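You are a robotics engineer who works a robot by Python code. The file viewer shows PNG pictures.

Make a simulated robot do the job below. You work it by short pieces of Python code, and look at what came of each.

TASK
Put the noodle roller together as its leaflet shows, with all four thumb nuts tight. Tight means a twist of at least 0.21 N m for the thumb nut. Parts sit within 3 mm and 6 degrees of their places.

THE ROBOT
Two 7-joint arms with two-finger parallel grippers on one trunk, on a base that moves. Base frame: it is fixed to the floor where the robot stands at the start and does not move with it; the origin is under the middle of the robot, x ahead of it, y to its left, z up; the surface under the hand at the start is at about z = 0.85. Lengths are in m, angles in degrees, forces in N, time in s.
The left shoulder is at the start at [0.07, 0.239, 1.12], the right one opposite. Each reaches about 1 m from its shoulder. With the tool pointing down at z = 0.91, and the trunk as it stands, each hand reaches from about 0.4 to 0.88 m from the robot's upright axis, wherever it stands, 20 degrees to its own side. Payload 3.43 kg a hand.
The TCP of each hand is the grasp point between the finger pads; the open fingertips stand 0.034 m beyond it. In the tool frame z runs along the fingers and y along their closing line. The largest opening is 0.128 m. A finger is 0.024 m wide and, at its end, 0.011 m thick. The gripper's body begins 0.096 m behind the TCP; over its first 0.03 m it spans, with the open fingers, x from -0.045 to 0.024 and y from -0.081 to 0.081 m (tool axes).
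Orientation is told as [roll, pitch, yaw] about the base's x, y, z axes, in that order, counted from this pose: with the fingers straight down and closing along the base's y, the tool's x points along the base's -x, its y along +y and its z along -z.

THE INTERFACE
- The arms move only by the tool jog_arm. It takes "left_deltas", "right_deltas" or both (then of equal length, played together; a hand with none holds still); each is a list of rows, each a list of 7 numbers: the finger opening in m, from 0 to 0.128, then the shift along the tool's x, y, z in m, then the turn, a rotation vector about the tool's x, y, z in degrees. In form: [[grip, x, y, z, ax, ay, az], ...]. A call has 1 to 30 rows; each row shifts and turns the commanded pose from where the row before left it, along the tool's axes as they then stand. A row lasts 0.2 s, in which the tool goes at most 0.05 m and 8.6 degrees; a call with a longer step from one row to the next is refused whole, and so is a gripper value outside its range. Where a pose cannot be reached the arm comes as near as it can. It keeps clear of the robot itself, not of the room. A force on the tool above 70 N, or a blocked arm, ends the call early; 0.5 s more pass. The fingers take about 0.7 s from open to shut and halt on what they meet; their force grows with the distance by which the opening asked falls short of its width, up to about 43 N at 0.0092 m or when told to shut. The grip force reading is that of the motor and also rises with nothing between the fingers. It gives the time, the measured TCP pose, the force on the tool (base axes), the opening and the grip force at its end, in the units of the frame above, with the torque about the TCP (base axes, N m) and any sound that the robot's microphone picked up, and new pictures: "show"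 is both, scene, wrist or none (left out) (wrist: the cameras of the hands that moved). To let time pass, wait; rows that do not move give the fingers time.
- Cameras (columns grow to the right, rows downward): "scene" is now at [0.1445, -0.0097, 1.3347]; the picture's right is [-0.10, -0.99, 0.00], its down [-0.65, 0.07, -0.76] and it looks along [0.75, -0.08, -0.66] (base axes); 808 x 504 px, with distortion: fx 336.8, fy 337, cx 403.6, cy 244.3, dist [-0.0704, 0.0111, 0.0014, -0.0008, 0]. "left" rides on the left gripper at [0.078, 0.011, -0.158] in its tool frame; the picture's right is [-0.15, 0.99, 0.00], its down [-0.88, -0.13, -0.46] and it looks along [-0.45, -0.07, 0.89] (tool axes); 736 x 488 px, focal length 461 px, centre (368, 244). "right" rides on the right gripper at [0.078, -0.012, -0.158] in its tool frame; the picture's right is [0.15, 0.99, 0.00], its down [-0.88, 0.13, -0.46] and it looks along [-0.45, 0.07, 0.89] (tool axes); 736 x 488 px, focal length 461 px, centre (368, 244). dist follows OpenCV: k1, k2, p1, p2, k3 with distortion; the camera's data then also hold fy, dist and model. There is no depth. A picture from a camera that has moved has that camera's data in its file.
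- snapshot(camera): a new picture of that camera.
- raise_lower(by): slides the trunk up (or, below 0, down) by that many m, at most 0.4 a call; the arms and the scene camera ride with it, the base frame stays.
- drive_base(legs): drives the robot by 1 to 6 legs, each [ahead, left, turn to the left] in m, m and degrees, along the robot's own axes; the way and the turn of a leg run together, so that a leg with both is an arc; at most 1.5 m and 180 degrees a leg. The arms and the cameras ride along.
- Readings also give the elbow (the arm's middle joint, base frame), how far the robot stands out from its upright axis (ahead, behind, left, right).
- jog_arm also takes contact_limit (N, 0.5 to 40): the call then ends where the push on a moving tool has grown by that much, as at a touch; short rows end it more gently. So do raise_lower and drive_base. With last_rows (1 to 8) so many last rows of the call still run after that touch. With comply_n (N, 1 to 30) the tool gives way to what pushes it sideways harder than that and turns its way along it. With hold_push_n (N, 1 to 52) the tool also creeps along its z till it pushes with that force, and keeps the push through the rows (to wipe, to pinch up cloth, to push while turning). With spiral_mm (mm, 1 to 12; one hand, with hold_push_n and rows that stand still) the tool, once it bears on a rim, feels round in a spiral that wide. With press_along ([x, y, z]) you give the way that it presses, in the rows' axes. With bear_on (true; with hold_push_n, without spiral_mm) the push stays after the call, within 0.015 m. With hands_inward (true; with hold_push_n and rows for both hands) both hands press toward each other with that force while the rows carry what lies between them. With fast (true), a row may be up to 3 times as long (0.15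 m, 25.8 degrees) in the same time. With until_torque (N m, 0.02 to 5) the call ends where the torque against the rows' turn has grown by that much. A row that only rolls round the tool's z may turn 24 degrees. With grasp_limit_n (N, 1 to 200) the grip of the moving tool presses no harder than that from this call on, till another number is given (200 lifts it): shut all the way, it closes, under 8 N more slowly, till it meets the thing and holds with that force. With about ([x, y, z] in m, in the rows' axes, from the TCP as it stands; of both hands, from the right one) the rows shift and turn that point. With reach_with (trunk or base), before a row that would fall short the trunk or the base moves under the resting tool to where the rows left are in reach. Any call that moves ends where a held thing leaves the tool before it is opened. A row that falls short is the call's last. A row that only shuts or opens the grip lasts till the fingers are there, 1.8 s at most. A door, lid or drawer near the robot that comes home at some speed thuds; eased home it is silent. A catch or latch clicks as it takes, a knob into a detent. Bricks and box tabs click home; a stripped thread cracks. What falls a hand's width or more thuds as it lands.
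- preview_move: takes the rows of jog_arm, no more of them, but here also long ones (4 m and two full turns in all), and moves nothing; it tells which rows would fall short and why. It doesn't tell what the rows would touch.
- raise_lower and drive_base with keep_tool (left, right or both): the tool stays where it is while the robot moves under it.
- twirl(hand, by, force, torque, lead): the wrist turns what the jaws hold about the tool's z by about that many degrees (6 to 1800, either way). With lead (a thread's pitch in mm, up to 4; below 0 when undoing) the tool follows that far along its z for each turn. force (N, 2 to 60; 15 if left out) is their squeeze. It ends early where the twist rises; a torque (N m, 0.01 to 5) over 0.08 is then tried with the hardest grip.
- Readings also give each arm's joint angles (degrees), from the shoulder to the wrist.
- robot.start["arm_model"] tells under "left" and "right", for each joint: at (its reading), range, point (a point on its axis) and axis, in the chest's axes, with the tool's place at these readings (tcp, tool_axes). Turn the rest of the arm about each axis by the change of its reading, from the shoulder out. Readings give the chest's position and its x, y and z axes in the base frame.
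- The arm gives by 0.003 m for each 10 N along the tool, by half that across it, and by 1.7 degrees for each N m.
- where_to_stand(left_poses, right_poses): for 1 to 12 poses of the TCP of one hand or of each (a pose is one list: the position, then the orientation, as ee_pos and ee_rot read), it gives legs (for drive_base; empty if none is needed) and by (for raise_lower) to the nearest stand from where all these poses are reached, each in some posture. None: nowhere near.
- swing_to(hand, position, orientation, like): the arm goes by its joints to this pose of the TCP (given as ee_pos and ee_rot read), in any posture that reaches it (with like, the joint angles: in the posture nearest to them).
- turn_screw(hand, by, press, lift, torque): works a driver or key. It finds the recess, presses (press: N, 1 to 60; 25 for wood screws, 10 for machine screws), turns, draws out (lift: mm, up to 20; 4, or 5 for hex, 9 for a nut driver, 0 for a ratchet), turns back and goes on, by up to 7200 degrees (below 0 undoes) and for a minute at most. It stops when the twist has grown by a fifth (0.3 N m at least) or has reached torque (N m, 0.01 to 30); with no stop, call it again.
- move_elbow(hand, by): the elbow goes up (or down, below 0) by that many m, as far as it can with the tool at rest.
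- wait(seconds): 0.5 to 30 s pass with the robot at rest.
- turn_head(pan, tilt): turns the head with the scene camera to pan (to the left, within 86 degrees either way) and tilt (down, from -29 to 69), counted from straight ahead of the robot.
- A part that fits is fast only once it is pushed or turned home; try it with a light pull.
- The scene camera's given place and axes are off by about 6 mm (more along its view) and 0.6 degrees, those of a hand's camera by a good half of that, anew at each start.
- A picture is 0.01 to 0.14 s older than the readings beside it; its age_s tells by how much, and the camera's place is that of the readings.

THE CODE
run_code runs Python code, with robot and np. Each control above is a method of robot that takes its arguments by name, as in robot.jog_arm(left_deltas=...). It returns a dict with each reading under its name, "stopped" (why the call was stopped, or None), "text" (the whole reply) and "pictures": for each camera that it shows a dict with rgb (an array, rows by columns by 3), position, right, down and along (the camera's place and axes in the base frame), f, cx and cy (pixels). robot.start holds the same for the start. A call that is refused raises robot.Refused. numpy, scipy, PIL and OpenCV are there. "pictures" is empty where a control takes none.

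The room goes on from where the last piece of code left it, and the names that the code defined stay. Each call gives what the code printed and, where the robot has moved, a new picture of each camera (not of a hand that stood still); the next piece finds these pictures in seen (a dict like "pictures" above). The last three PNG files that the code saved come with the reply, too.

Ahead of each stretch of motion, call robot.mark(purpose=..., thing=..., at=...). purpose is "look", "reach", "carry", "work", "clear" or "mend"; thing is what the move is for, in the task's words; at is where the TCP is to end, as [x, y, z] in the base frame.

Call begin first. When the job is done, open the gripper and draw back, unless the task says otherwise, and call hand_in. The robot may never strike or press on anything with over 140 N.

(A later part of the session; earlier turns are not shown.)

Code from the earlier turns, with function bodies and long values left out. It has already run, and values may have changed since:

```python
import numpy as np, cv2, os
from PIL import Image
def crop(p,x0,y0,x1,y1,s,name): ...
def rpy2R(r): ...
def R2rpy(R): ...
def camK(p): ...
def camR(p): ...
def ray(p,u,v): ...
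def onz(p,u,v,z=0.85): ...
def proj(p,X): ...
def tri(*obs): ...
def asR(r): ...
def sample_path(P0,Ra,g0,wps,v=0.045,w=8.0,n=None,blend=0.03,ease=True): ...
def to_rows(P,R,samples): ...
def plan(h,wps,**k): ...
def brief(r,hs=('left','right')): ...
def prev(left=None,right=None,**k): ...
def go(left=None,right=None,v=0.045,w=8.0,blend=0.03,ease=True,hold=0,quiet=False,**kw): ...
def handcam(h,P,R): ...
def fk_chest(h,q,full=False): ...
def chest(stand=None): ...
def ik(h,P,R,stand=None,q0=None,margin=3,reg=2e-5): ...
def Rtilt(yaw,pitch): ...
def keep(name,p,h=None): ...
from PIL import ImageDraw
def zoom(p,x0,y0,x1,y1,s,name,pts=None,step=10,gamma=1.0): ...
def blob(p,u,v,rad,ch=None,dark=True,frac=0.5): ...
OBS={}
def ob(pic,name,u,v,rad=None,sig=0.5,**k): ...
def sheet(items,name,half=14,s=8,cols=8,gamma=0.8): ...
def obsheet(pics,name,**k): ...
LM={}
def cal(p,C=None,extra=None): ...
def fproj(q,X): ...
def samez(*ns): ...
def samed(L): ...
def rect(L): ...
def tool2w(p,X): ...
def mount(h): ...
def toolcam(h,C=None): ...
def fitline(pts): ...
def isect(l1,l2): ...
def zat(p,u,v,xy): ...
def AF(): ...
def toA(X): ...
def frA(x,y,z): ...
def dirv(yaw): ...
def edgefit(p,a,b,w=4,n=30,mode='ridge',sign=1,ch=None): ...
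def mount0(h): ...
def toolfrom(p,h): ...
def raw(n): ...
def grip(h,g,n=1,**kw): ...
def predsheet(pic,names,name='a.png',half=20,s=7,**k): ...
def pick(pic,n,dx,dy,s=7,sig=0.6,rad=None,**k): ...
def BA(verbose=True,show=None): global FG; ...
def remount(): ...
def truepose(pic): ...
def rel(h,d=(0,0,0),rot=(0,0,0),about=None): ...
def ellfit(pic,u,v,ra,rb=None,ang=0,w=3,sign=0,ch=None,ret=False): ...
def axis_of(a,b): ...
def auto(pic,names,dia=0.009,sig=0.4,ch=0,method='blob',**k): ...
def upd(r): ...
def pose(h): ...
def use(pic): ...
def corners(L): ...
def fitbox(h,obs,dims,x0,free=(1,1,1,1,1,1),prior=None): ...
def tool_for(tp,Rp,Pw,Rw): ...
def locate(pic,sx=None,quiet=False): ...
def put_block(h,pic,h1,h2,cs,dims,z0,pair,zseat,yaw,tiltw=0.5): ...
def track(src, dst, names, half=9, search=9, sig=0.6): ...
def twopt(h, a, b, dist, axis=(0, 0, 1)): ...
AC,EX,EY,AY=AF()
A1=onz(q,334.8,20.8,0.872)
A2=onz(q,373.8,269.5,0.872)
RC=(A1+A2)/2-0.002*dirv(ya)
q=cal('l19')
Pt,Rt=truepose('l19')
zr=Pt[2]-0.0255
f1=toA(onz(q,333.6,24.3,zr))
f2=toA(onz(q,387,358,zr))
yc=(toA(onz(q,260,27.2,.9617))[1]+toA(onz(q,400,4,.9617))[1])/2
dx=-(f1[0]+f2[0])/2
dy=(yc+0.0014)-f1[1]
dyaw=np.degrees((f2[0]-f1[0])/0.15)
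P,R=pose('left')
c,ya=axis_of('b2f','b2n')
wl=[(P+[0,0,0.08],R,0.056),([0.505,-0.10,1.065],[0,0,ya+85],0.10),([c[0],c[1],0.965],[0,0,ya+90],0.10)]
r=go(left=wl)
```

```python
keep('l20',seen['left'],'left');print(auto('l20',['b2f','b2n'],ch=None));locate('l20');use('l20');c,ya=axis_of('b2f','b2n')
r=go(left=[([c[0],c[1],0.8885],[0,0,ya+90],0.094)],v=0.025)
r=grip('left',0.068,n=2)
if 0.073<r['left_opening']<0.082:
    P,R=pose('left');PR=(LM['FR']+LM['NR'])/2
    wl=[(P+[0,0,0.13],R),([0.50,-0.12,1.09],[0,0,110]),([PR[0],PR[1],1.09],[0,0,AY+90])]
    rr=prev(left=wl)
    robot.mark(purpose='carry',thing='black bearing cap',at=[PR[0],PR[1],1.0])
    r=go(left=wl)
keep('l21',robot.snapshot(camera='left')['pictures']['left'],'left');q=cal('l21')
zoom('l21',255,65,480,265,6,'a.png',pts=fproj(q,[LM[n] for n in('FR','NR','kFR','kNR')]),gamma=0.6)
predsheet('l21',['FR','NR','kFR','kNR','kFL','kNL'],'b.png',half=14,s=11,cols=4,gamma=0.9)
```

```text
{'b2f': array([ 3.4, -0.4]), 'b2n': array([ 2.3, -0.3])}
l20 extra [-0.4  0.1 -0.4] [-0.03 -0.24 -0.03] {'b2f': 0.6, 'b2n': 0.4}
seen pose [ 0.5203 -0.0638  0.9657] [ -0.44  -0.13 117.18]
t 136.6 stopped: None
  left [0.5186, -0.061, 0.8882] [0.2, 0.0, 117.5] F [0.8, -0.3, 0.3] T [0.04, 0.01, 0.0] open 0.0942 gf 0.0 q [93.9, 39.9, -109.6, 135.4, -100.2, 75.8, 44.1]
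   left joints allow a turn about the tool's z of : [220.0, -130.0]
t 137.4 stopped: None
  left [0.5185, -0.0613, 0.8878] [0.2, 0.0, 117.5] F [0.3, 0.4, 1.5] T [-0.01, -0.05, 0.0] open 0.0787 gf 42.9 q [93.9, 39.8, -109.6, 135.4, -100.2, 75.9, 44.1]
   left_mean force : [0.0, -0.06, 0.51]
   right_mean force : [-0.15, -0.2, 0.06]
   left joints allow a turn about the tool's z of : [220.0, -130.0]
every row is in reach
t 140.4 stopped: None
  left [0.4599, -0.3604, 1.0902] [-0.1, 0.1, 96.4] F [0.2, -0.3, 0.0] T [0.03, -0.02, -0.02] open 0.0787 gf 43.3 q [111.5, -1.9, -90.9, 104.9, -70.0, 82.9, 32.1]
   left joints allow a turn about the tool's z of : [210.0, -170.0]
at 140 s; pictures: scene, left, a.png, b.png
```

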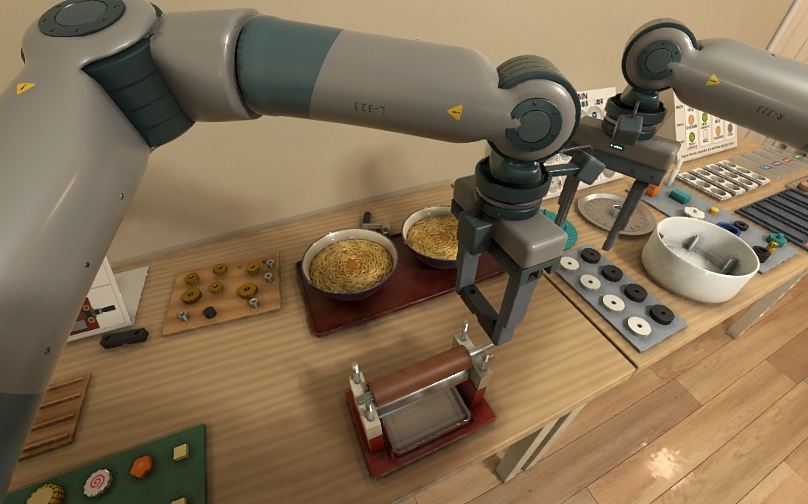

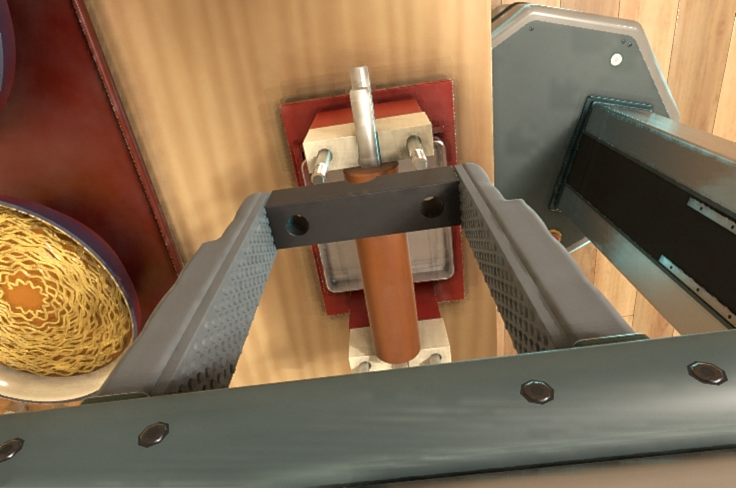

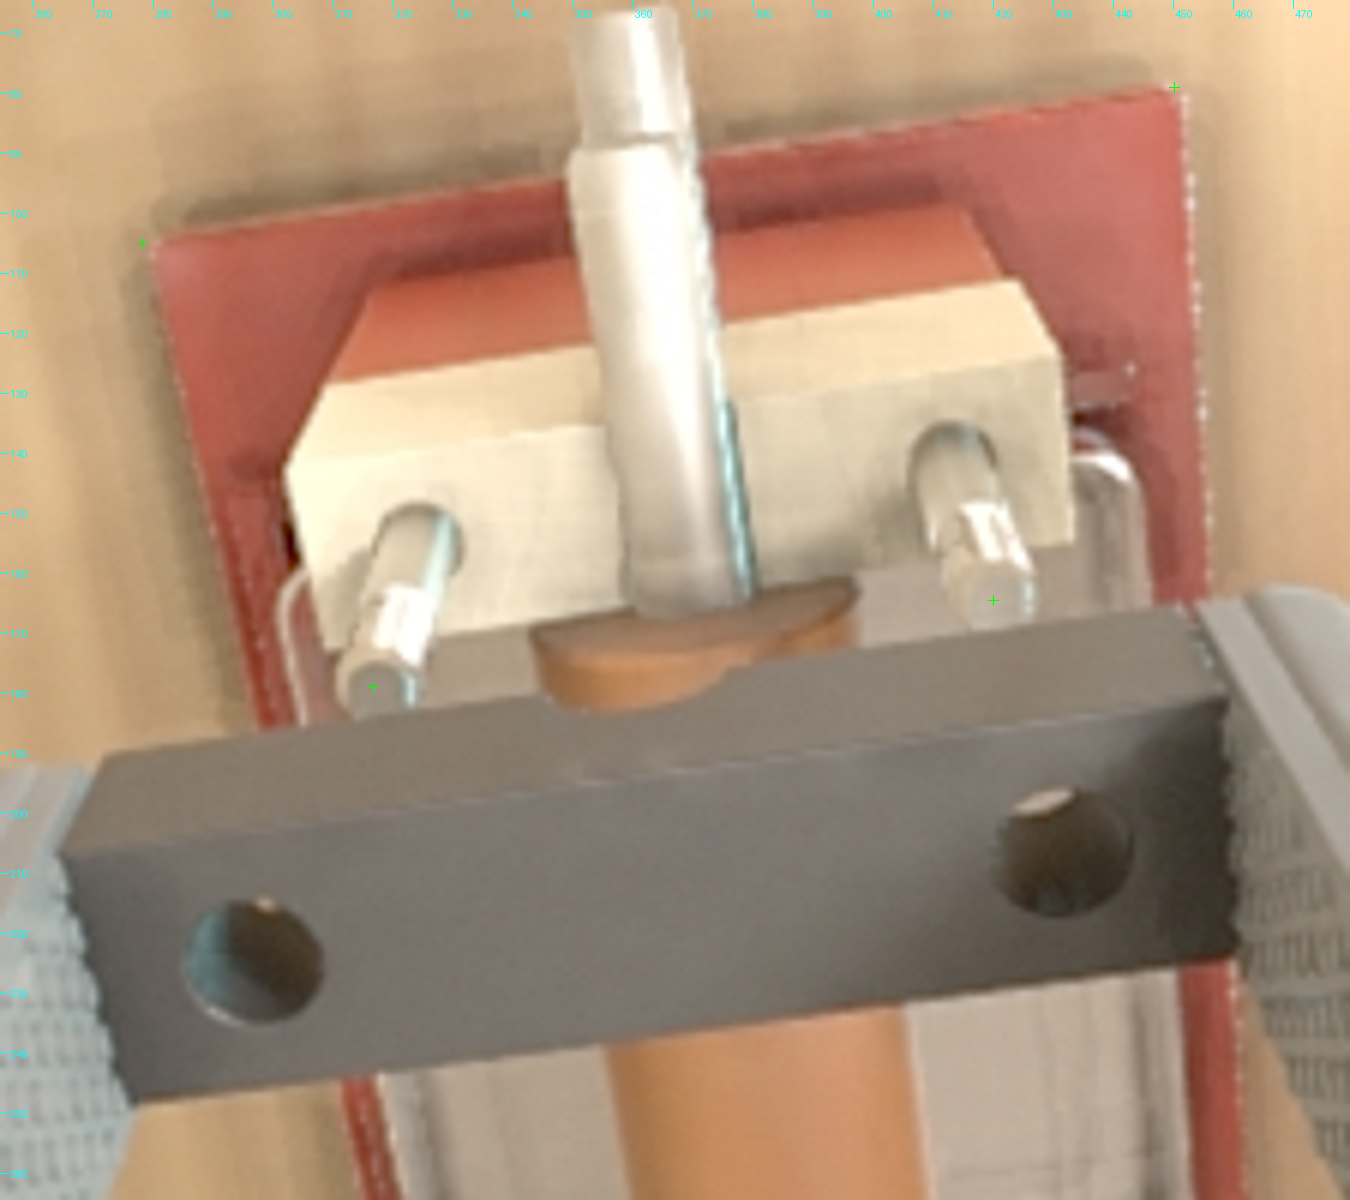

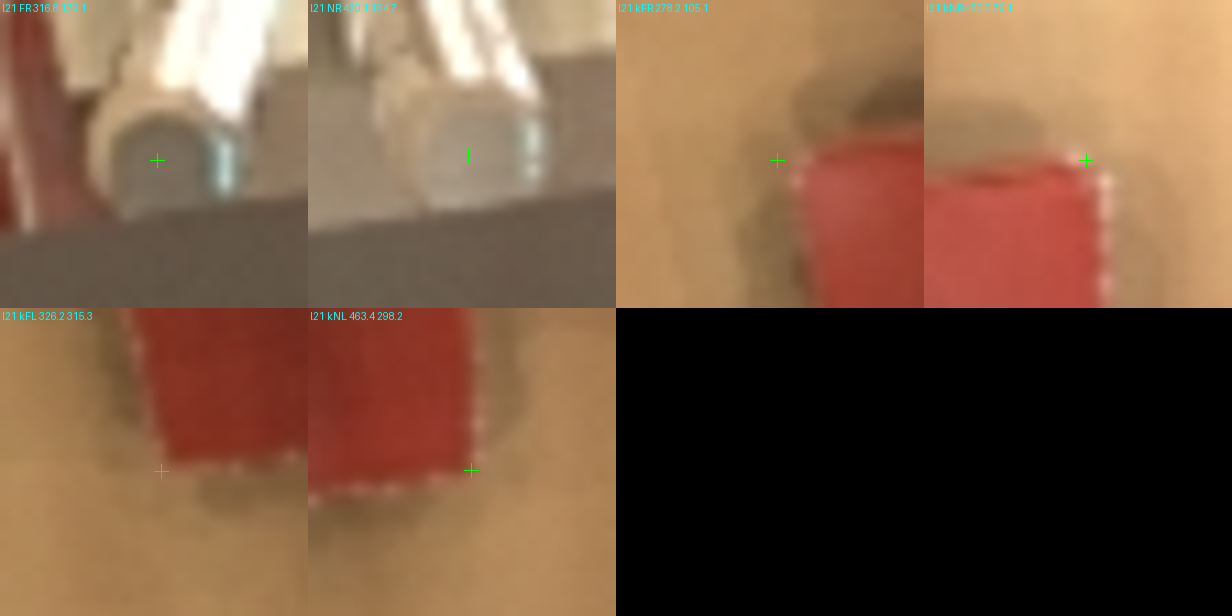

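```python
for n,dx,dy in [('FR',6,8),('NR',6,5),('kFR',18,-3),('kNR',16,0),('kFL',5,-3),('kNL',6,4)]: pick('l21',n,dx,dy,s=11,sig=0.4 if n in('FR','NR') else 0.7)
locate('l21');q=cal('l21')
print('shaft ends',toA(onz(q,359.5,88,0.9617)),toA(onz(q,358.3,65.5,0.924)))
h1=np.array([296.7,224.8]);h2=np.array([431.8,206.5])
r=put_block('left','l21',h1,h2,[(264.3,206.7),(459.3,181),(275.7,248.5),(461,223.7),(272,190.5),(451.5,165)],[0.0197,0.0792,0.0185],0.019,('FR','NR'),0.9617,AY+90,tiltw=0.2)
```

```text
l21 extra [ 0.2 -0.4 -0. ] [-0.04 -0.11 -0.11] {'FR': 0.4, 'NR': 0.2, 'kFR': 0.8, 'kNR': 0.5, 'kFL': 0.3, 'kNL': 0.1}
shaft ends [-0.0001 -0.1229  0.9617] [-0.0001 -0.1314  0.924 ]
box [ 0.67 -0.15 19.77] [-0.35  1.03 -0.  ] [19.4 79.  18.4] res [ 0.5 -0.3  0.1  0.2 -0.5  0.7 -0.5 -0.9 -0.5 -0.   0.4  0.5  0.1 -0.3 -0.3  0.3]
seen pose [ 0.4606 -0.3621  1.0901] [-0.18  0.25 96.36]
aim [ 0.4584 -0.3594  1.0502] [-0.0698 -0.2064 96.2472] seat at 0.999889334841932
t 141.8 stopped: None
  left [0.458, -0.3586, 1.0522] [0.5, -0.1, 96.0] F [0.2, -0.1, 0.6] T [-0.02, -0.03, -0.04] open 0.0787 gf 43.0 q [109.1, -2.2, -94.4, 106.9, -72.8, 79.6, 33.0]
   left joints allow a turn about the tool's z of : [210.0, -160.0]
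t 143.0 stopped: None
  left [0.4585, -0.3582, 1.0304] [0.3, -0.5, 96.0] F [0.4, -1.2, -0.3] T [0.0, -0.02, 0.0] open 0.0787 gf 43.3 q [107.6, -2.8, -96.0, 107.2, -74.6, 78.7, 33.8]
   left joints allow a turn about the tool's z of : [200.0, -160.0]
t 145.3 stopped: stopped in row 7 (left hand): the force on the tool changed by as much as was asked; the commanded pose now lies on the row's line, as far along as the tool got
  left [0.457, -0.3591, 1.0012] [0.3, -0.2, 96.2] F [2.2, -0.9, 0.3] T [-0.1, -0.03, 0.07] open 0.0787 gf 43.7 q [105.4, -3.2, -98.3, 108.2, -77.9, 76.8, 35.2]
   left joints allow a turn about the tool's z of : [200.0, -160.0]
   stopped in row 7 (left hand) : the force on the tool changed by as much as was asked; the commanded pose now lies on the row's line, as far along as the tool got
at 145 s; pictures: scene, left
```

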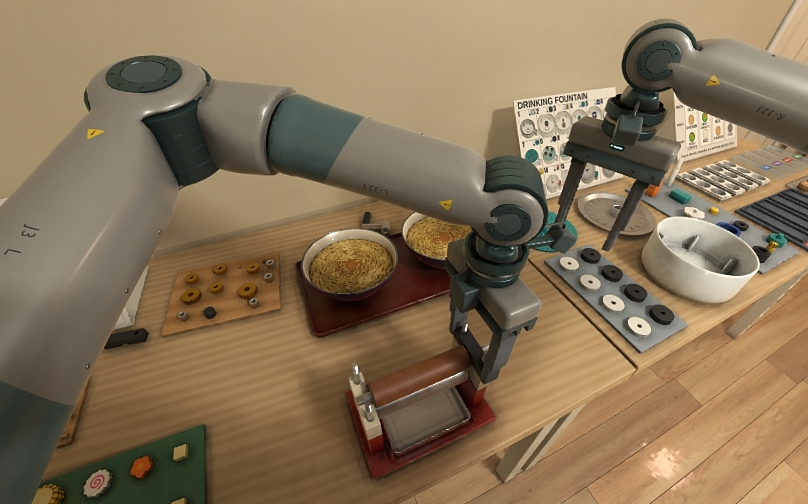

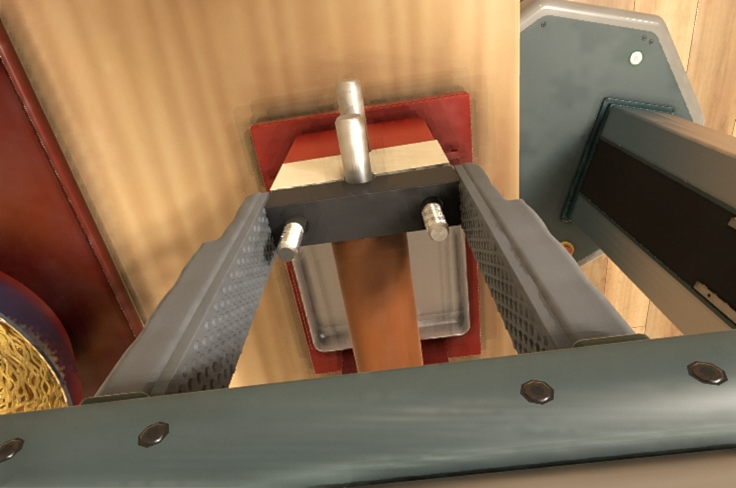

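```python
keep('l22',seen['left'],'left')
P,R=pose('left');c,ya=axis_of('b1a','b1b');print(c,ya)
robot.mark(purpose='clear',thing='black bearing cap',at=list(P+[0,0,0.07]))
r=grip('left',0.098)
wl=[(P+[0,0,0.07],R),([0.68,0.13,1.06],[0,0,15],0.10),([c[0],c[1],0.965],[0,0,ya-90],0.10)]
rr=prev(left=wl)
robot.mark(purpose='reach',thing='black bearing cap',at=[c[0],c[1],0.888])
r=go(left=wl)
```

```text
[0.7407 0.2491 0.869 ] 87.91261665719102
t 145.9 stopped: None
  left [0.4565, -0.3578, 1.0025] [0.3, -0.3, 96.2] F [0.3, 0.2, -0.3] T [0.02, 0.0, -0.01] open 0.0976 gf 0.1 q [105.4, -3.2, -98.3, 108.2, -77.8, 76.8, 35.2]
   left_mean force : [0.75, -0.57, 0.16]
   right_mean force : [0.12, -0.22, -0.06]
   left joints allow a turn about the tool's z of : [200.0, -160.0]
every row is in reach
t 151.0 stopped: None
  left [0.7409, 0.25, 0.9646] [-0.2, -0.1, -2.2] F [-0.2, 0.0, 0.5] T [0.0, 0.01, 0.05] open 0.0988 gf 0.1 q [91.8, 68.3, -92.6, 93.9, -89.4, 88.6, -146.4]
   left joints allow a turn about the tool's z of : [20.0, -310.0]
at 151 s; pictures: scene, left
```

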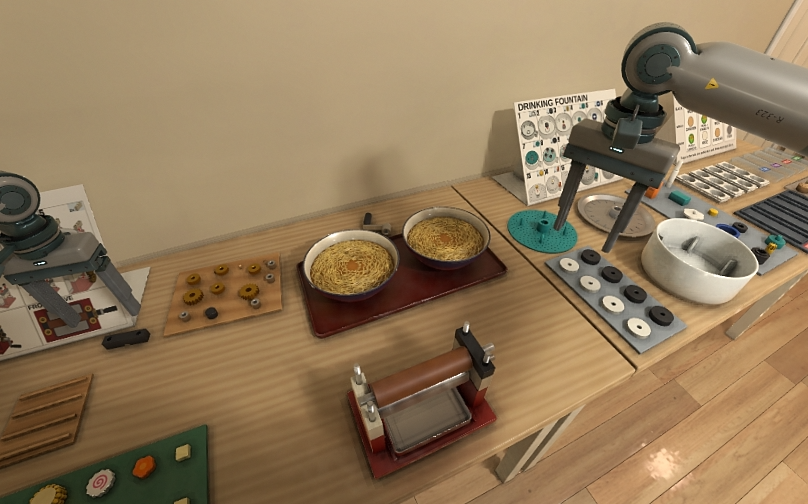

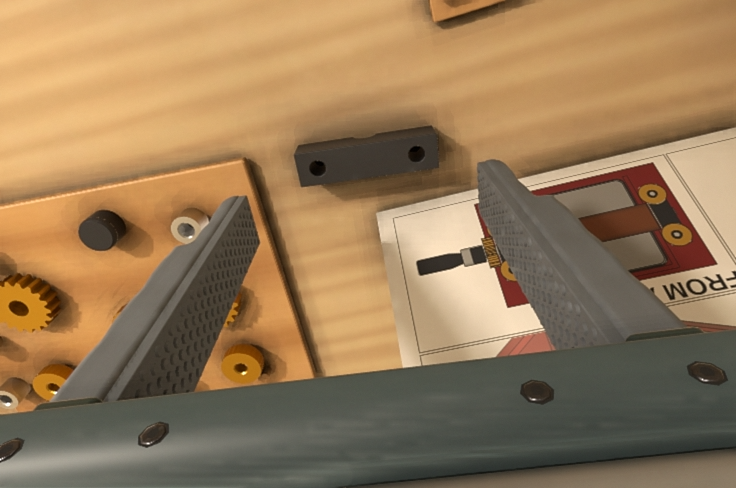

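```python
keep('l23',seen['left'],'left');print(auto('l23',['b1a','b1b'],ch=None),auto('l23',['g2'],dia=0.0115))
for n,u,v,a,b,an in [('s4',185,230,15,14,50),('n1',241,368,19,16,20),('cap',96,235,17,16,50)]:
    e=ellfit('l23',u,v,a,b,an,ret=True);print(n,e);ob('l23',n,*e[0],sig=0.6)
X,e=tri((cal('l11'),*OBS[('l11','cap')][0]),(cal('l23'),*OBS[('l23','cap')][0]));LM['cap']=X;print('cap',X,e)
locate('l23');q=cal('l23');print('leaflet foot',onz(q,378,213,0.853),onz(q,478,191,0.853))
use('l23');c,ya=axis_of('b1a','b1b')
r=go(left=[([c[0],c[1],0.8885],[0,0,ya-90],0.094)],v=0.025)
r=grip('left',0.068,n=2)
if 0.073<r['left_opening']<0.082:
    P,R=pose('left');PL=(LM['FL']+LM['NL'])/2
    wl=[(P+[-0.005,0,0.07],R),([0.55,-0.03,1.09],[0,0,62]),([PL[0],PL[1],1.092],[0,0,AY+90])]
    rr=prev(left=wl)
    robot.mark(purpose='carry',thing='black bearing cap',at=[PL[0],PL[1],1.0])
    r=go(left=wl)
keep('l24',robot.snapshot(camera='left')['pictures']['left'],'left');q=cal('l24')
zoom('l24',255,65,480,265,6,'a.png',pts=fproj(q,[LM[n] for n in('FL','NL','kFL','kNL')]),gamma=0.6)
predsheet('l24',['FL','NL','kFL','kNL','g2','s3','n3','cap'],'b.png',half=14,s=11,cols=4,gamma=0.9)
```

```text
{'b1a': array([1.7, 0.3]), 'b1b': array([1.5, 0.5])} {'g2': array([ 3.1, -0.6])}
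s4 ((184.96485900878906, 229.2410125732422), (25.655487060546875, 29.83182716369629), 111.9216079711914)
n1 ((241.04229736328125, 369.15509033203125), (31.856557846069336, 41.3816032409668), 109.9478759765625)
cap ((94.81549072265625, 234.92283630371094), (27.646821975708008, 37.62160110473633), 128.70628356933594)
cap [0.7554 0.0822 0.8709] [0.0001, 0.0001]
l23 extra [ 0.2 -0.1  0. ] [ 0.02 -0.24 -0.08] {'b1a': 0.0, 'b1b': 0.2, 'g2': 0.6, 's4': 1.2, 'n1': 1.9, 'cap': 2.2}
leaflet foot [0.7802 0.2491 0.853 ] [0.7771 0.3119 0.853 ]
seen pose [0.741  0.2486 0.9652] [-0.42  0.02 -2.35]
t 152.6 stopped: None
  left [0.7403, 0.2504, 0.8874] [0.1, 0.0, -1.8] F [0.2, -0.6, -0.4] T [0.03, 0.04, 0.01] open 0.095 gf 0.0 q [84.1, 67.3, -94.2, 92.7, -93.0, 80.5, -145.8]
   left joints allow a turn about the tool's z of : [20.0, -310.0]
t 153.3 stopped: None
  left [0.7403, 0.2509, 0.8874] [0.1, 0.1, -1.8] F [0.3, -0.5, 0.9] T [0.0, -0.02, -0.01] open 0.0785 gf 43.4 q [84.1, 67.3, -94.2, 92.6, -93.0, 80.5, -145.9]
   left_mean force : [-0.26, 0.1, 0.49]
   right_mean force : [-0.18, 0.04, -0.16]
   left joints allow a turn about the tool's z of : [20.0, -310.0]
every row is in reach
t 157.7 stopped: None
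  left [0.4407, -0.1933, 1.0889] [-0.1, -0.3, 96.0] F [-0.1, -0.5, 0.3] T [0.02, 0.01, -0.02] open 0.0785 gf 42.8 q [113.6, 18.1, -90.3, 131.3, -68.5, 81.2, 37.7]
   left joints allow a turn about the tool's z of : [220.0, -210.0]
at 158 s; pictures: scene, left, a.png, b.png
```

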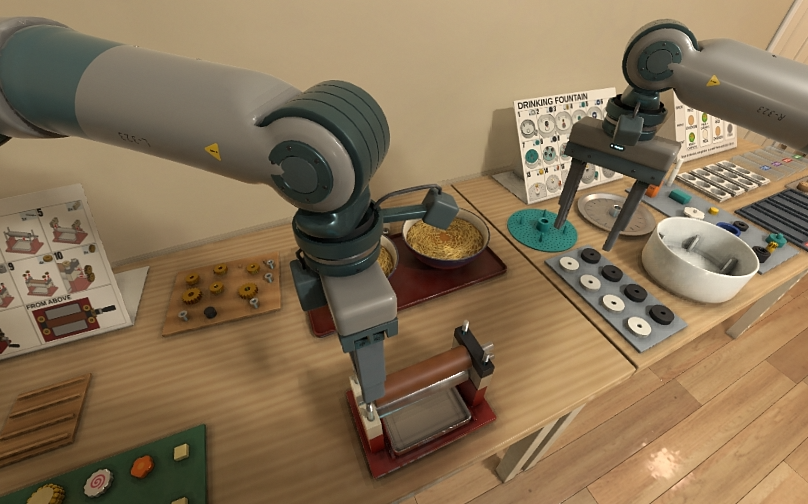

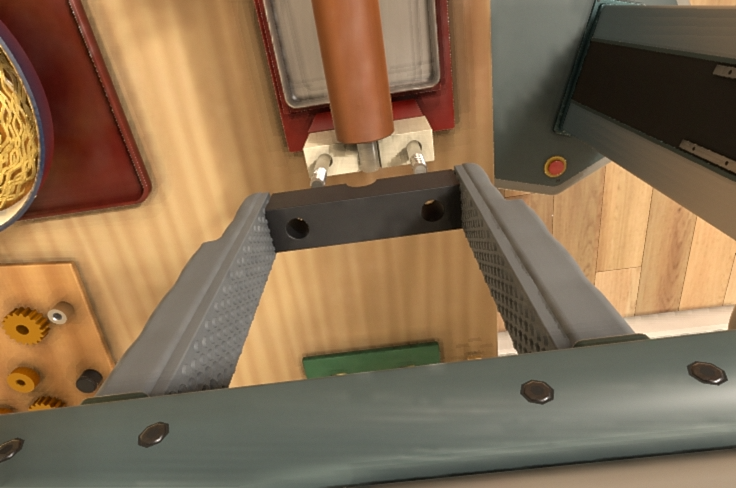

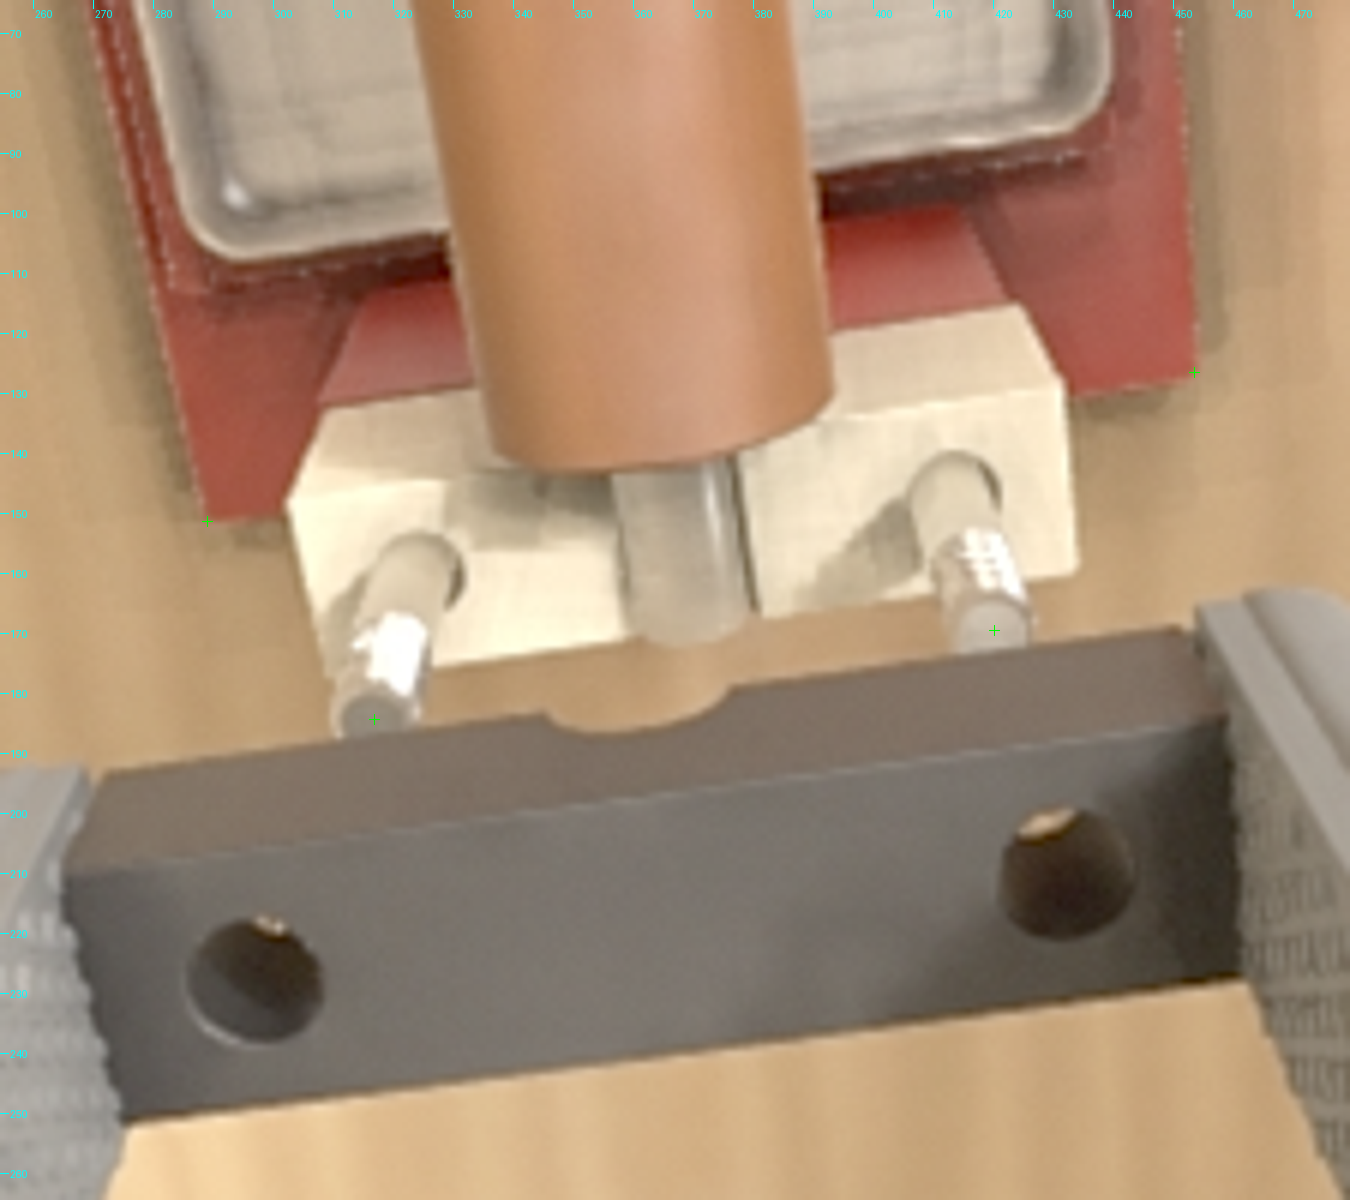

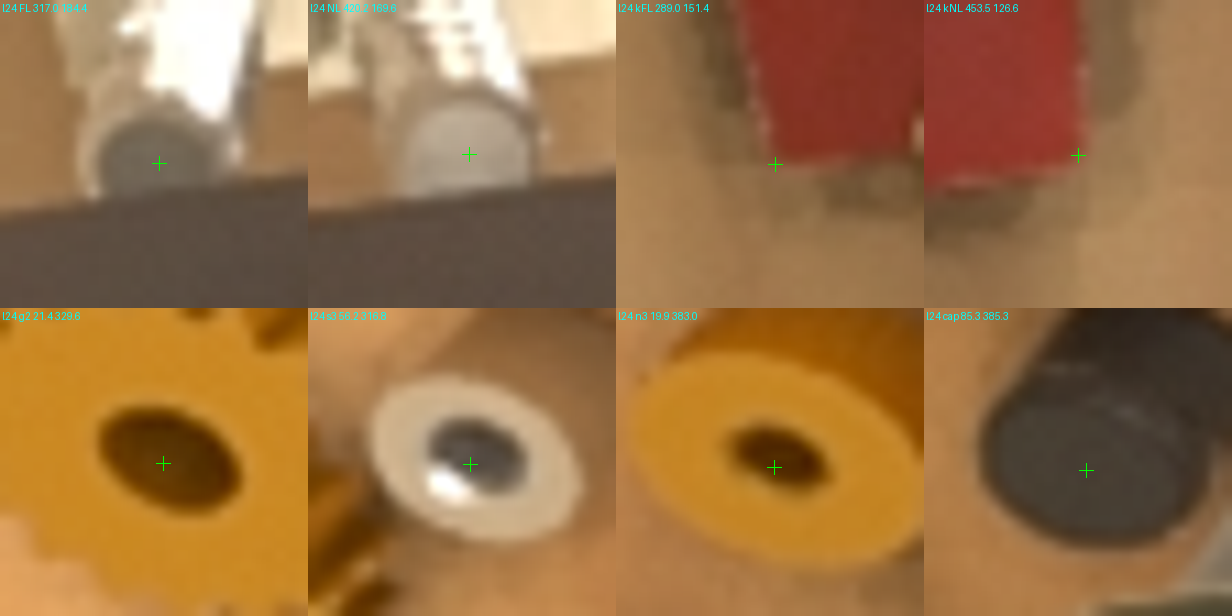

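```python
for n,dx,dy in [('FL',-3,4),('NL',-1,3),('kFL',-3,3),('kNL',6,12),('g2',7,-3),('s3',6,-6),('n3',4,-6),('cap',6,-2)]: pick('l24',n,dx,dy,s=11,sig=0.45 if n in('FL','NL') else 0.7)
locate('l24')
r=put_block('left','l24',np.array([297,227.8]),np.array([432.2,210]),[(264.7,210.5),(459.5,183.5),(274.7,252),(461.3,227.2),(272,193.3),(451.3,168.7)],[0.0195,0.079,0.0185],0.019,('FL','NL'),0.9617,AY+90,tiltw=0.2)
```

```text
l24 extra [ 0.4 -0.1 -0.2] [ 0.02 -0.07 -0.08] {'FL': 0.2, 'NL': 0.2, 'kFL': 0.5, 'kNL': 0.8, 'g2': 0.2, 's3': 0.3, 'n3': 0.2, 'cap': 0.3}
box [-0.49 -0.15 19.08] [0.33 0.38 0.37] [19.4 79.  18.6] res [ 0.1  0.2  0.  -0.3 -0.8 -0.4 -0.2  0.4  0.7 -0.3  0.3  0.4 -0.1  0.1 -0.2  0.1]
seen pose [ 0.4414 -0.1945  1.0891] [-0.28 -0.36 96.07]
aim [ 0.4397 -0.1898  1.0497] [ 0.0652 -0.0758 96.6154] seat at 0.9993409242809014
t 159.1 stopped: None
  left [0.4382, -0.1863, 1.0502] [0.0, 0.0, 96.5] F [0.8, -0.6, 0.1] T [0.0, -0.02, -0.02] open 0.0785 gf 43.0 q [110.7, 18.2, -94.0, 134.4, -74.2, 78.3, 40.7]
   left joints allow a turn about the tool's z of : [220.0, -210.0]
t 160.3 stopped: None
  left [0.4381, -0.1881, 1.0317] [-0.1, 0.2, 96.6] F [1.1, -2.3, 1.4] T [-0.08, -0.09, -0.01] open 0.0785 gf 43.0 q [108.8, 17.9, -95.6, 135.1, -77.4, 77.5, 41.9]
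   left joints allow a turn about the tool's z of : [220.0, -210.0]
t 162.7 stopped: stopped in row 8 (left hand): the force on the tool changed by as much as was asked; the commanded pose now lies on the row's line, as far along as the tool got
  left [0.439, -0.1884, 0.9999] [-0.1, 0.1, 96.6] F [2.8, -1.1, 0.2] T [-0.01, 0.02, -0.02] open 0.0785 gf 42.9 q [106.3, 17.0, -98.9, 135.7, -82.0, 76.1, 43.4]
   left joints allow a turn about the tool's z of : [210.0, -130.0]
   stopped in row 8 (left hand) : the force on the tool changed by as much as was asked; the commanded pose now lies on the row's line, as far along as the tool got
at 163 s; pictures: scene, left
```

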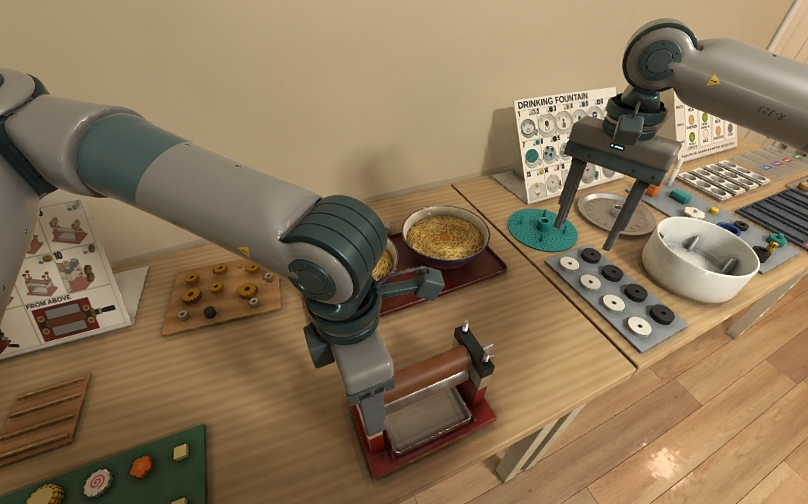

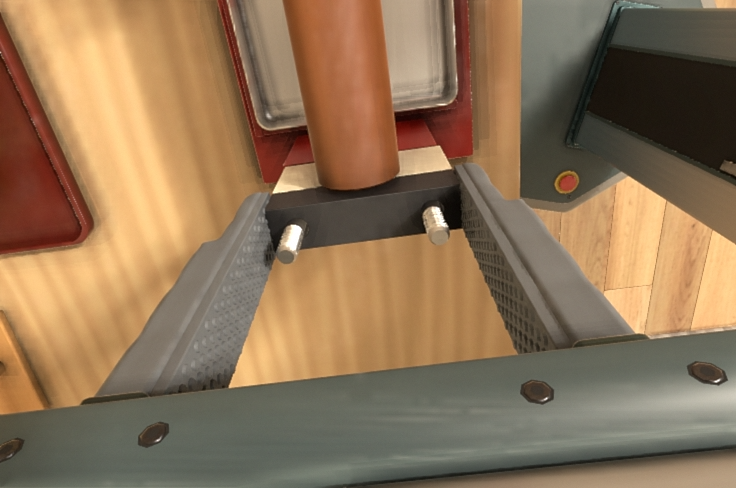

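```python
keep('l25',seen['left'],'left')
zoom('l9',0,130,300,400,4,'a.png',gamma=0.9);zoom('l11',0,30,200,360,4,'b.png',gamma=0.9);zoom('l0',100,165,400,375,4.5,'c.png',gamma=0.9)
```

```text
at 163 s; pictures: a.png, b.png, c.png
```

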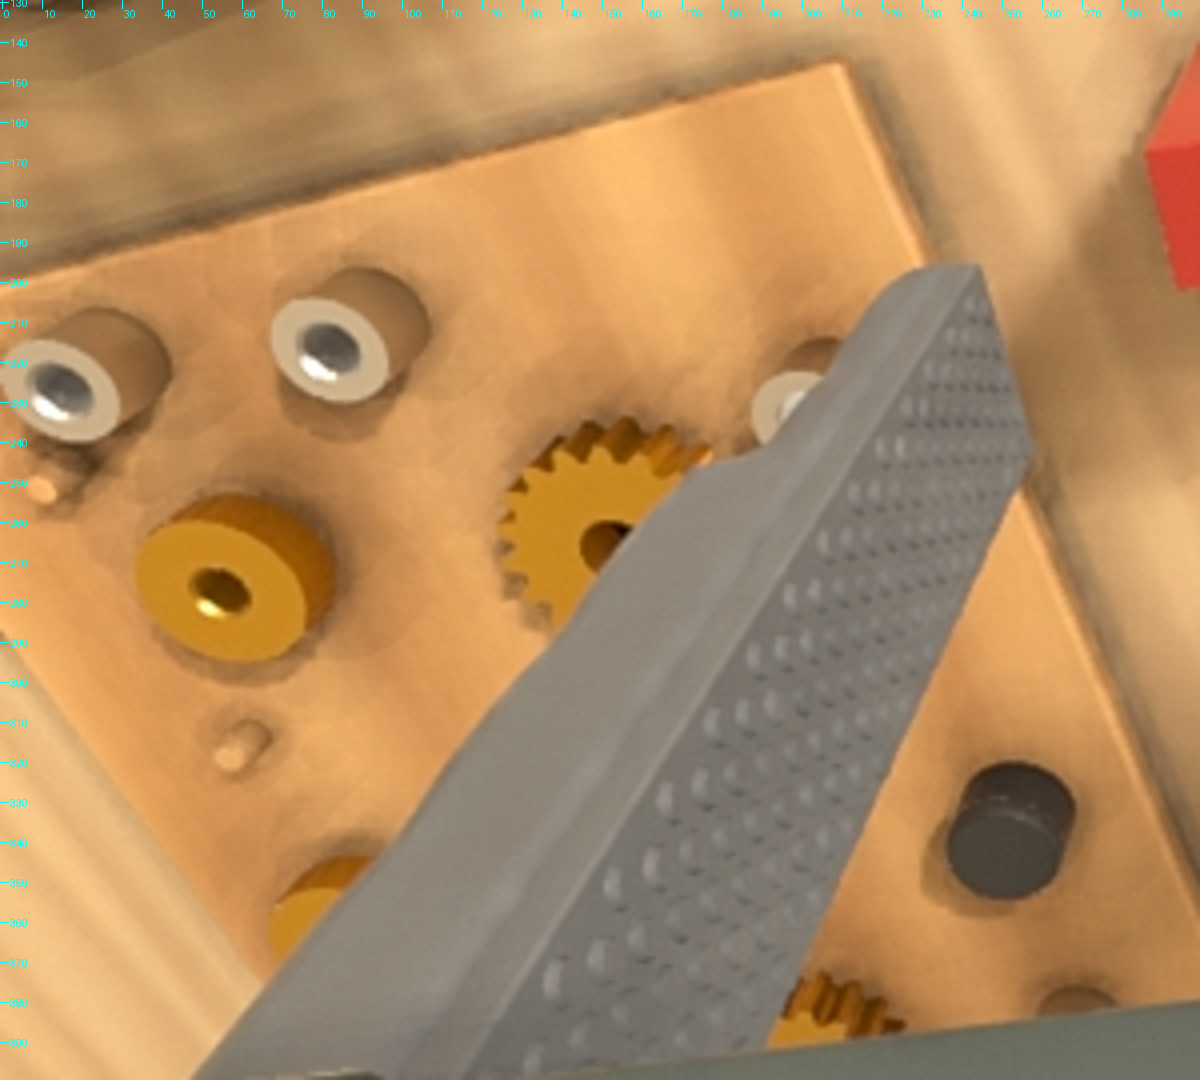

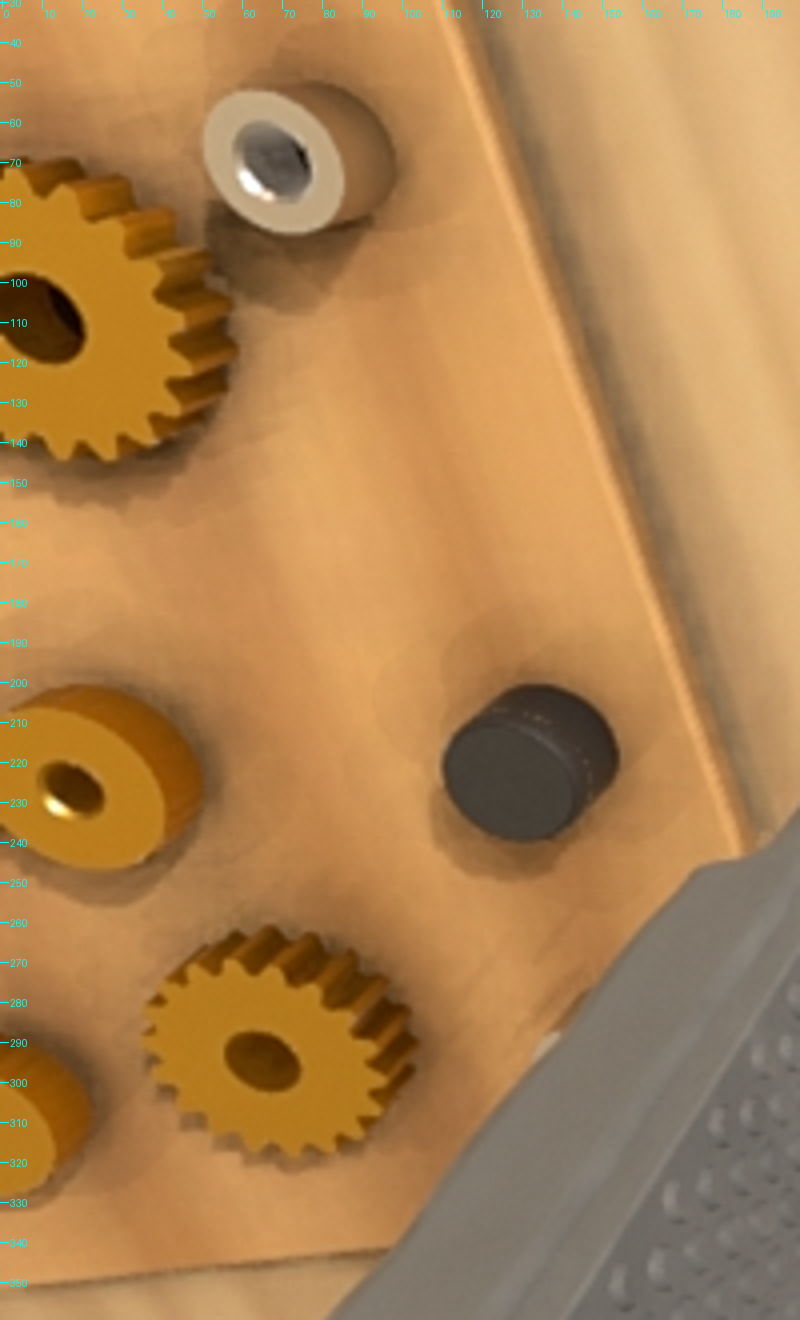

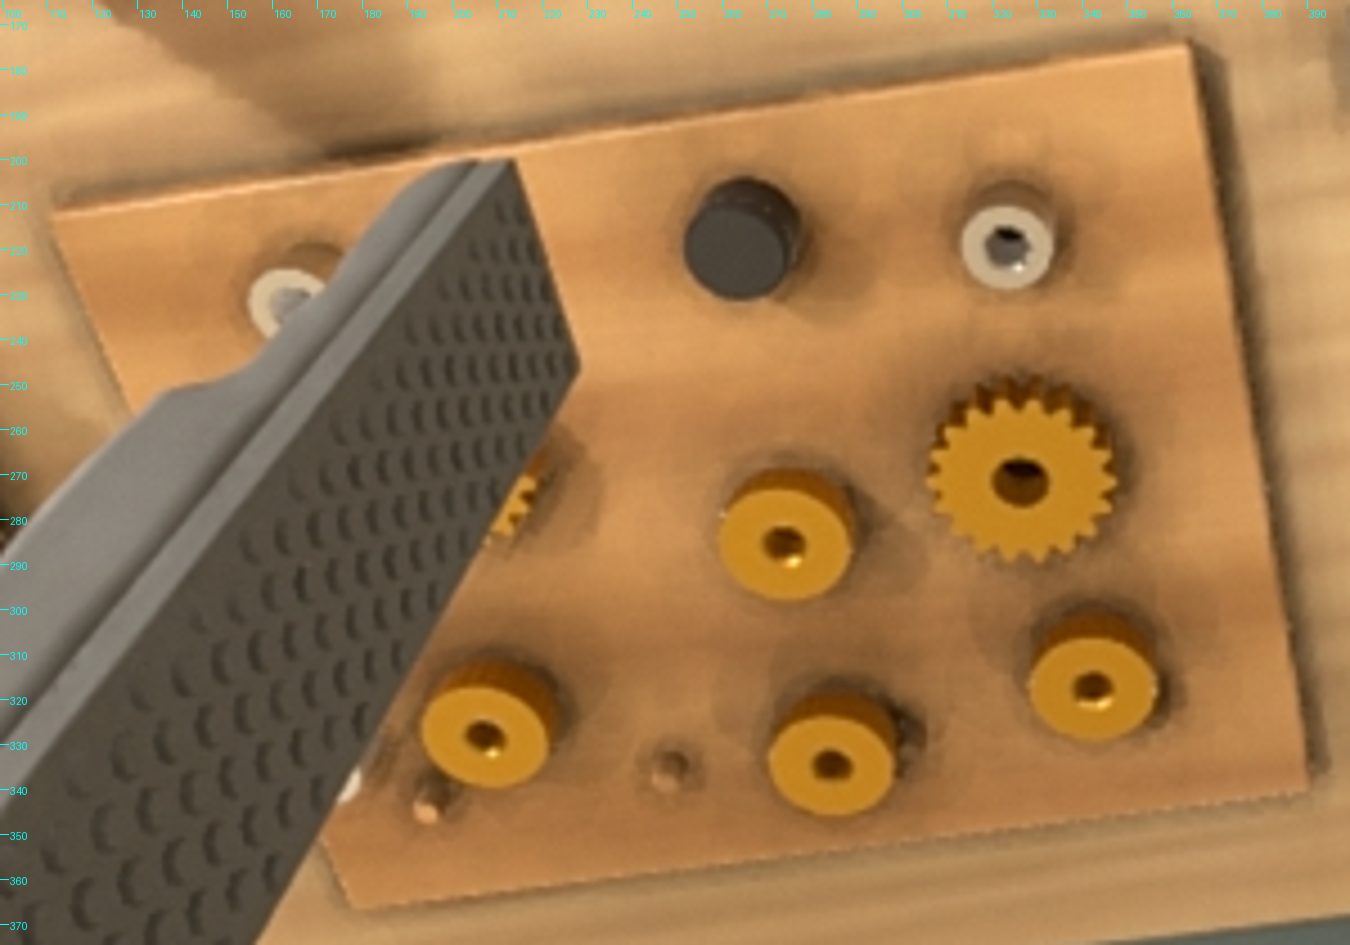

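```python
BA(show=['s1','s2','s3','s4','n1','n2','n3','n4','g1','g2','cap','FL','NR']);AC,EX,EY,AY=AF()
l0,l9,l11,l2,l23=[cal(n) for n in('l0','l9','l11','l2','l23')]
print('board corners',tri((l0,111.3,212),(l9,210,145.5)),tri((l0,364,174.5),(l23,245,159)),tri((l0,178,366.3),(l2,558,108)))
PEG=[tri((l0,194.3,345.3),(l2,627.5,54),(l9,9.7,251.7))[0],tri((l0,247.7,338),(l2,728.5,45.5),(l9,57,318.5))[0]];PEG.append(onz(l0,299,331,PEG[0][2]));print('pegs',np.array(PEG))
def ring(c,r,z=None,n=48): t=np.linspace(0,2*np.pi,n,endpoint=False);return np.c_[c[0]+r*np.cos(t),c[1]+r*np.sin(t),np.full(n,c[2] if z is None else z)]
def dots(pic,x0,y0,x1,y1,s,name,pts,gamma=0.9):
    zoom(pic,x0,y0,x1,y1,s,name,gamma=gamma);im=Image.open(name);d=ImageDraw.Draw(im)
    for u,v in pts: X=(u-x0+.5)*s;Y=(v-y0+.5)*s;d.ellipse([X-1,Y-1,X+1,Y+1],fill=(0,255,0))
    im.save(name)
pts=np.vstack([ring(LM['s3'],.009),ring(LM['s3'],.009,.8565),ring(LM['s3'],.0047),ring(LM['n3'],.014),ring(LM['n3'],.014,.8565),ring(LM['n3'],.004),ring(LM['g1'],.0205),ring(LM['g1'],.0205,.8565),ring(LM['g1'],.006),ring(LM['cap'],.010),ring(LM['cap'],.010,.8565)])
dots('l11',0,40,170,330,5,'a.png',fproj(l11,pts))
```

```text
scene mm [-1.6 -6.   3.4] deg [0.02 0.35 0.85] sd [1.1 1.3 0.9] [0.15 0.14 0.13]
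left mm [ 0.7 -1.4  4.5] deg [-0.21  0.41  0.14] sd [0.3 0.4 0.7] [0.09 0.08 0.06]
right mm [2.5 0.5 1.4] deg [0.31 0.14 0.34] sd [0.4 0.5 0.7] [0.11 0.1  0.07]
FG [0.0117 0.0004 0.034 ] tipres 0.6
extras {'l0': (0.8, 0.15), 'l10': (1.5, 0.22), 'l11': (0.2, 0.1), 'l12': (0.5, 0.14), 'l13': (0.1, 0.07), 'l14': (0.1, 0.02), 'l18': (0.1, 0.06), 'l19': (0.1, 0.05), 'l2': (0.3, 0.21), 'l20': (0.5, 0.21), 'l21': (0.3, 0.11), 'l23': (0.1, 0.15), 'l24': (0.3, 0.06), 'l5': (1.8, 0.05), 'l6': (0.2, 0.03), 'l7': (0.6, 0.05), 'l8': (1.8, 0.15), 'l9': (0.5, 0.1), 'r0': (0.6, 0.17), 'r1': (0.3, 0.1), 'r2': (0.2, 0.19), 'r3': (0.3, 0.04), 'r4': (0.3, 0.14), 'r5': (0.5, 0.4), 'r6': (0.7, 0.21), 'r8': (0.5, 0.26), 'r9': (0.1, 0.07), 's0': (0.1, 0.05), 's1': (0.1, 0.03), 's4': (0.1, 0.04)}
FL [ 0.4675 -0.1864  1.0071] [0.3 0.3 0.7] {'s1': 0.9, 's0': 0.6, 'r0': 0.3, 'r1': 0.6, 'l5': 0.3, 'l12': 0.3, 'r4': 0.2, 'r6': 0.1, 'l24': 0.2}
NR [ 0.4307 -0.3633  1.0071] [0.3 0.3 0.7] {'s1': 0.3, 's0': 0.1, 'r0': 0.6, 'l5': 0.5, 'l6': 0.1, 'l7': 0.6, 'l8': 0.3, 'l10': 0.6, 'r9': 0.2, 'l21': 0.1}
cap [0.7548 0.0818 0.8716] [0.6 0.5 1.1] {'l11': 0.1, 'l23': 0.0, 'l24': 0.3}
g1 [0.8171 0.1284 0.8691] [0.7 0.6 1. ] {'s1': 0.2, 's0': 0.2, 'l0': 0.2, 'l11': 0.1, 'l12': 0.3}
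g2 [0.7963 0.0063 0.8691] [0.7 0.6 1. ] {'s1': 0.0, 's0': 0.1, 'r1': 0.0, 'l5': 0.3, 'l12': 0.3, 'l23': 0.1, 'l24': 0.1}
n1 [0.8713 0.1348 0.8713] [0.9 0.7 1. ] {'s1': 0.3, 's0': 0.1, 'l0': 0.7, 'l23': 0.7}
n2 [0.8836 0.0719 0.8713] [1.  0.7 1.1] {'s1': 0.1, 's0': 0.1, 'l0': 0.1}
n3 [0.8236 0.075  0.8713] [0.7 0.6 1.1] {'s1': 0.3, 's0': 0.1, 'l0': 0.3, 'l11': 0.2, 'l12': 0.1, 'l24': 0.0}
n4 [ 0.8639 -0.004   0.8713] [0.8 0.6 1. ] {'s1': 0.1, 's0': 0.1, 'l0': 0.2, 'r1': 0.5, 'l2': 0.2, 'l9': 0.2}
s1 [ 0.8681 -0.044   0.8713] [0.8 0.6 1.1] {'l2': 0.0, 's1': 0.1, 's0': 0.5, 'l9': 0.1}
s2 [ 0.8226 -0.0399  0.8713] [0.8 0.6 1.1] {'s1': 0.1, 's0': 0.2, 'l9': 0.1}
s3 [ 0.7539 -0.0096  0.8712] [0.7 0.5 1.1] {'s1': 0.6, 's0': 0.4, 'l11': 0.1, 'l12': 0.3, 'l24': 0.2}
s4 [0.7615 0.1358 0.8713] [0.6 0.6 1.1] {'s1': 0.3, 's0': 0.1, 'l0': 0.5, 'l23': 0.4}
cost 59.909443295851716 191
board corners (array([ 0.7319, -0.06  ,  0.8554]), [0.0002, 0.0002]) (array([0.7315, 0.1777, 0.8523]), [0.0001, 0.0001]) (array([ 0.919 , -0.0592,  0.8578]), [0.0, 0.0])
pegs [[ 0.887  -0.0274  0.8657]
 [ 0.8871  0.0305  0.8649]
 [ 0.8854  0.0861  0.8657]]
at 163 s; pictures: a.png
```

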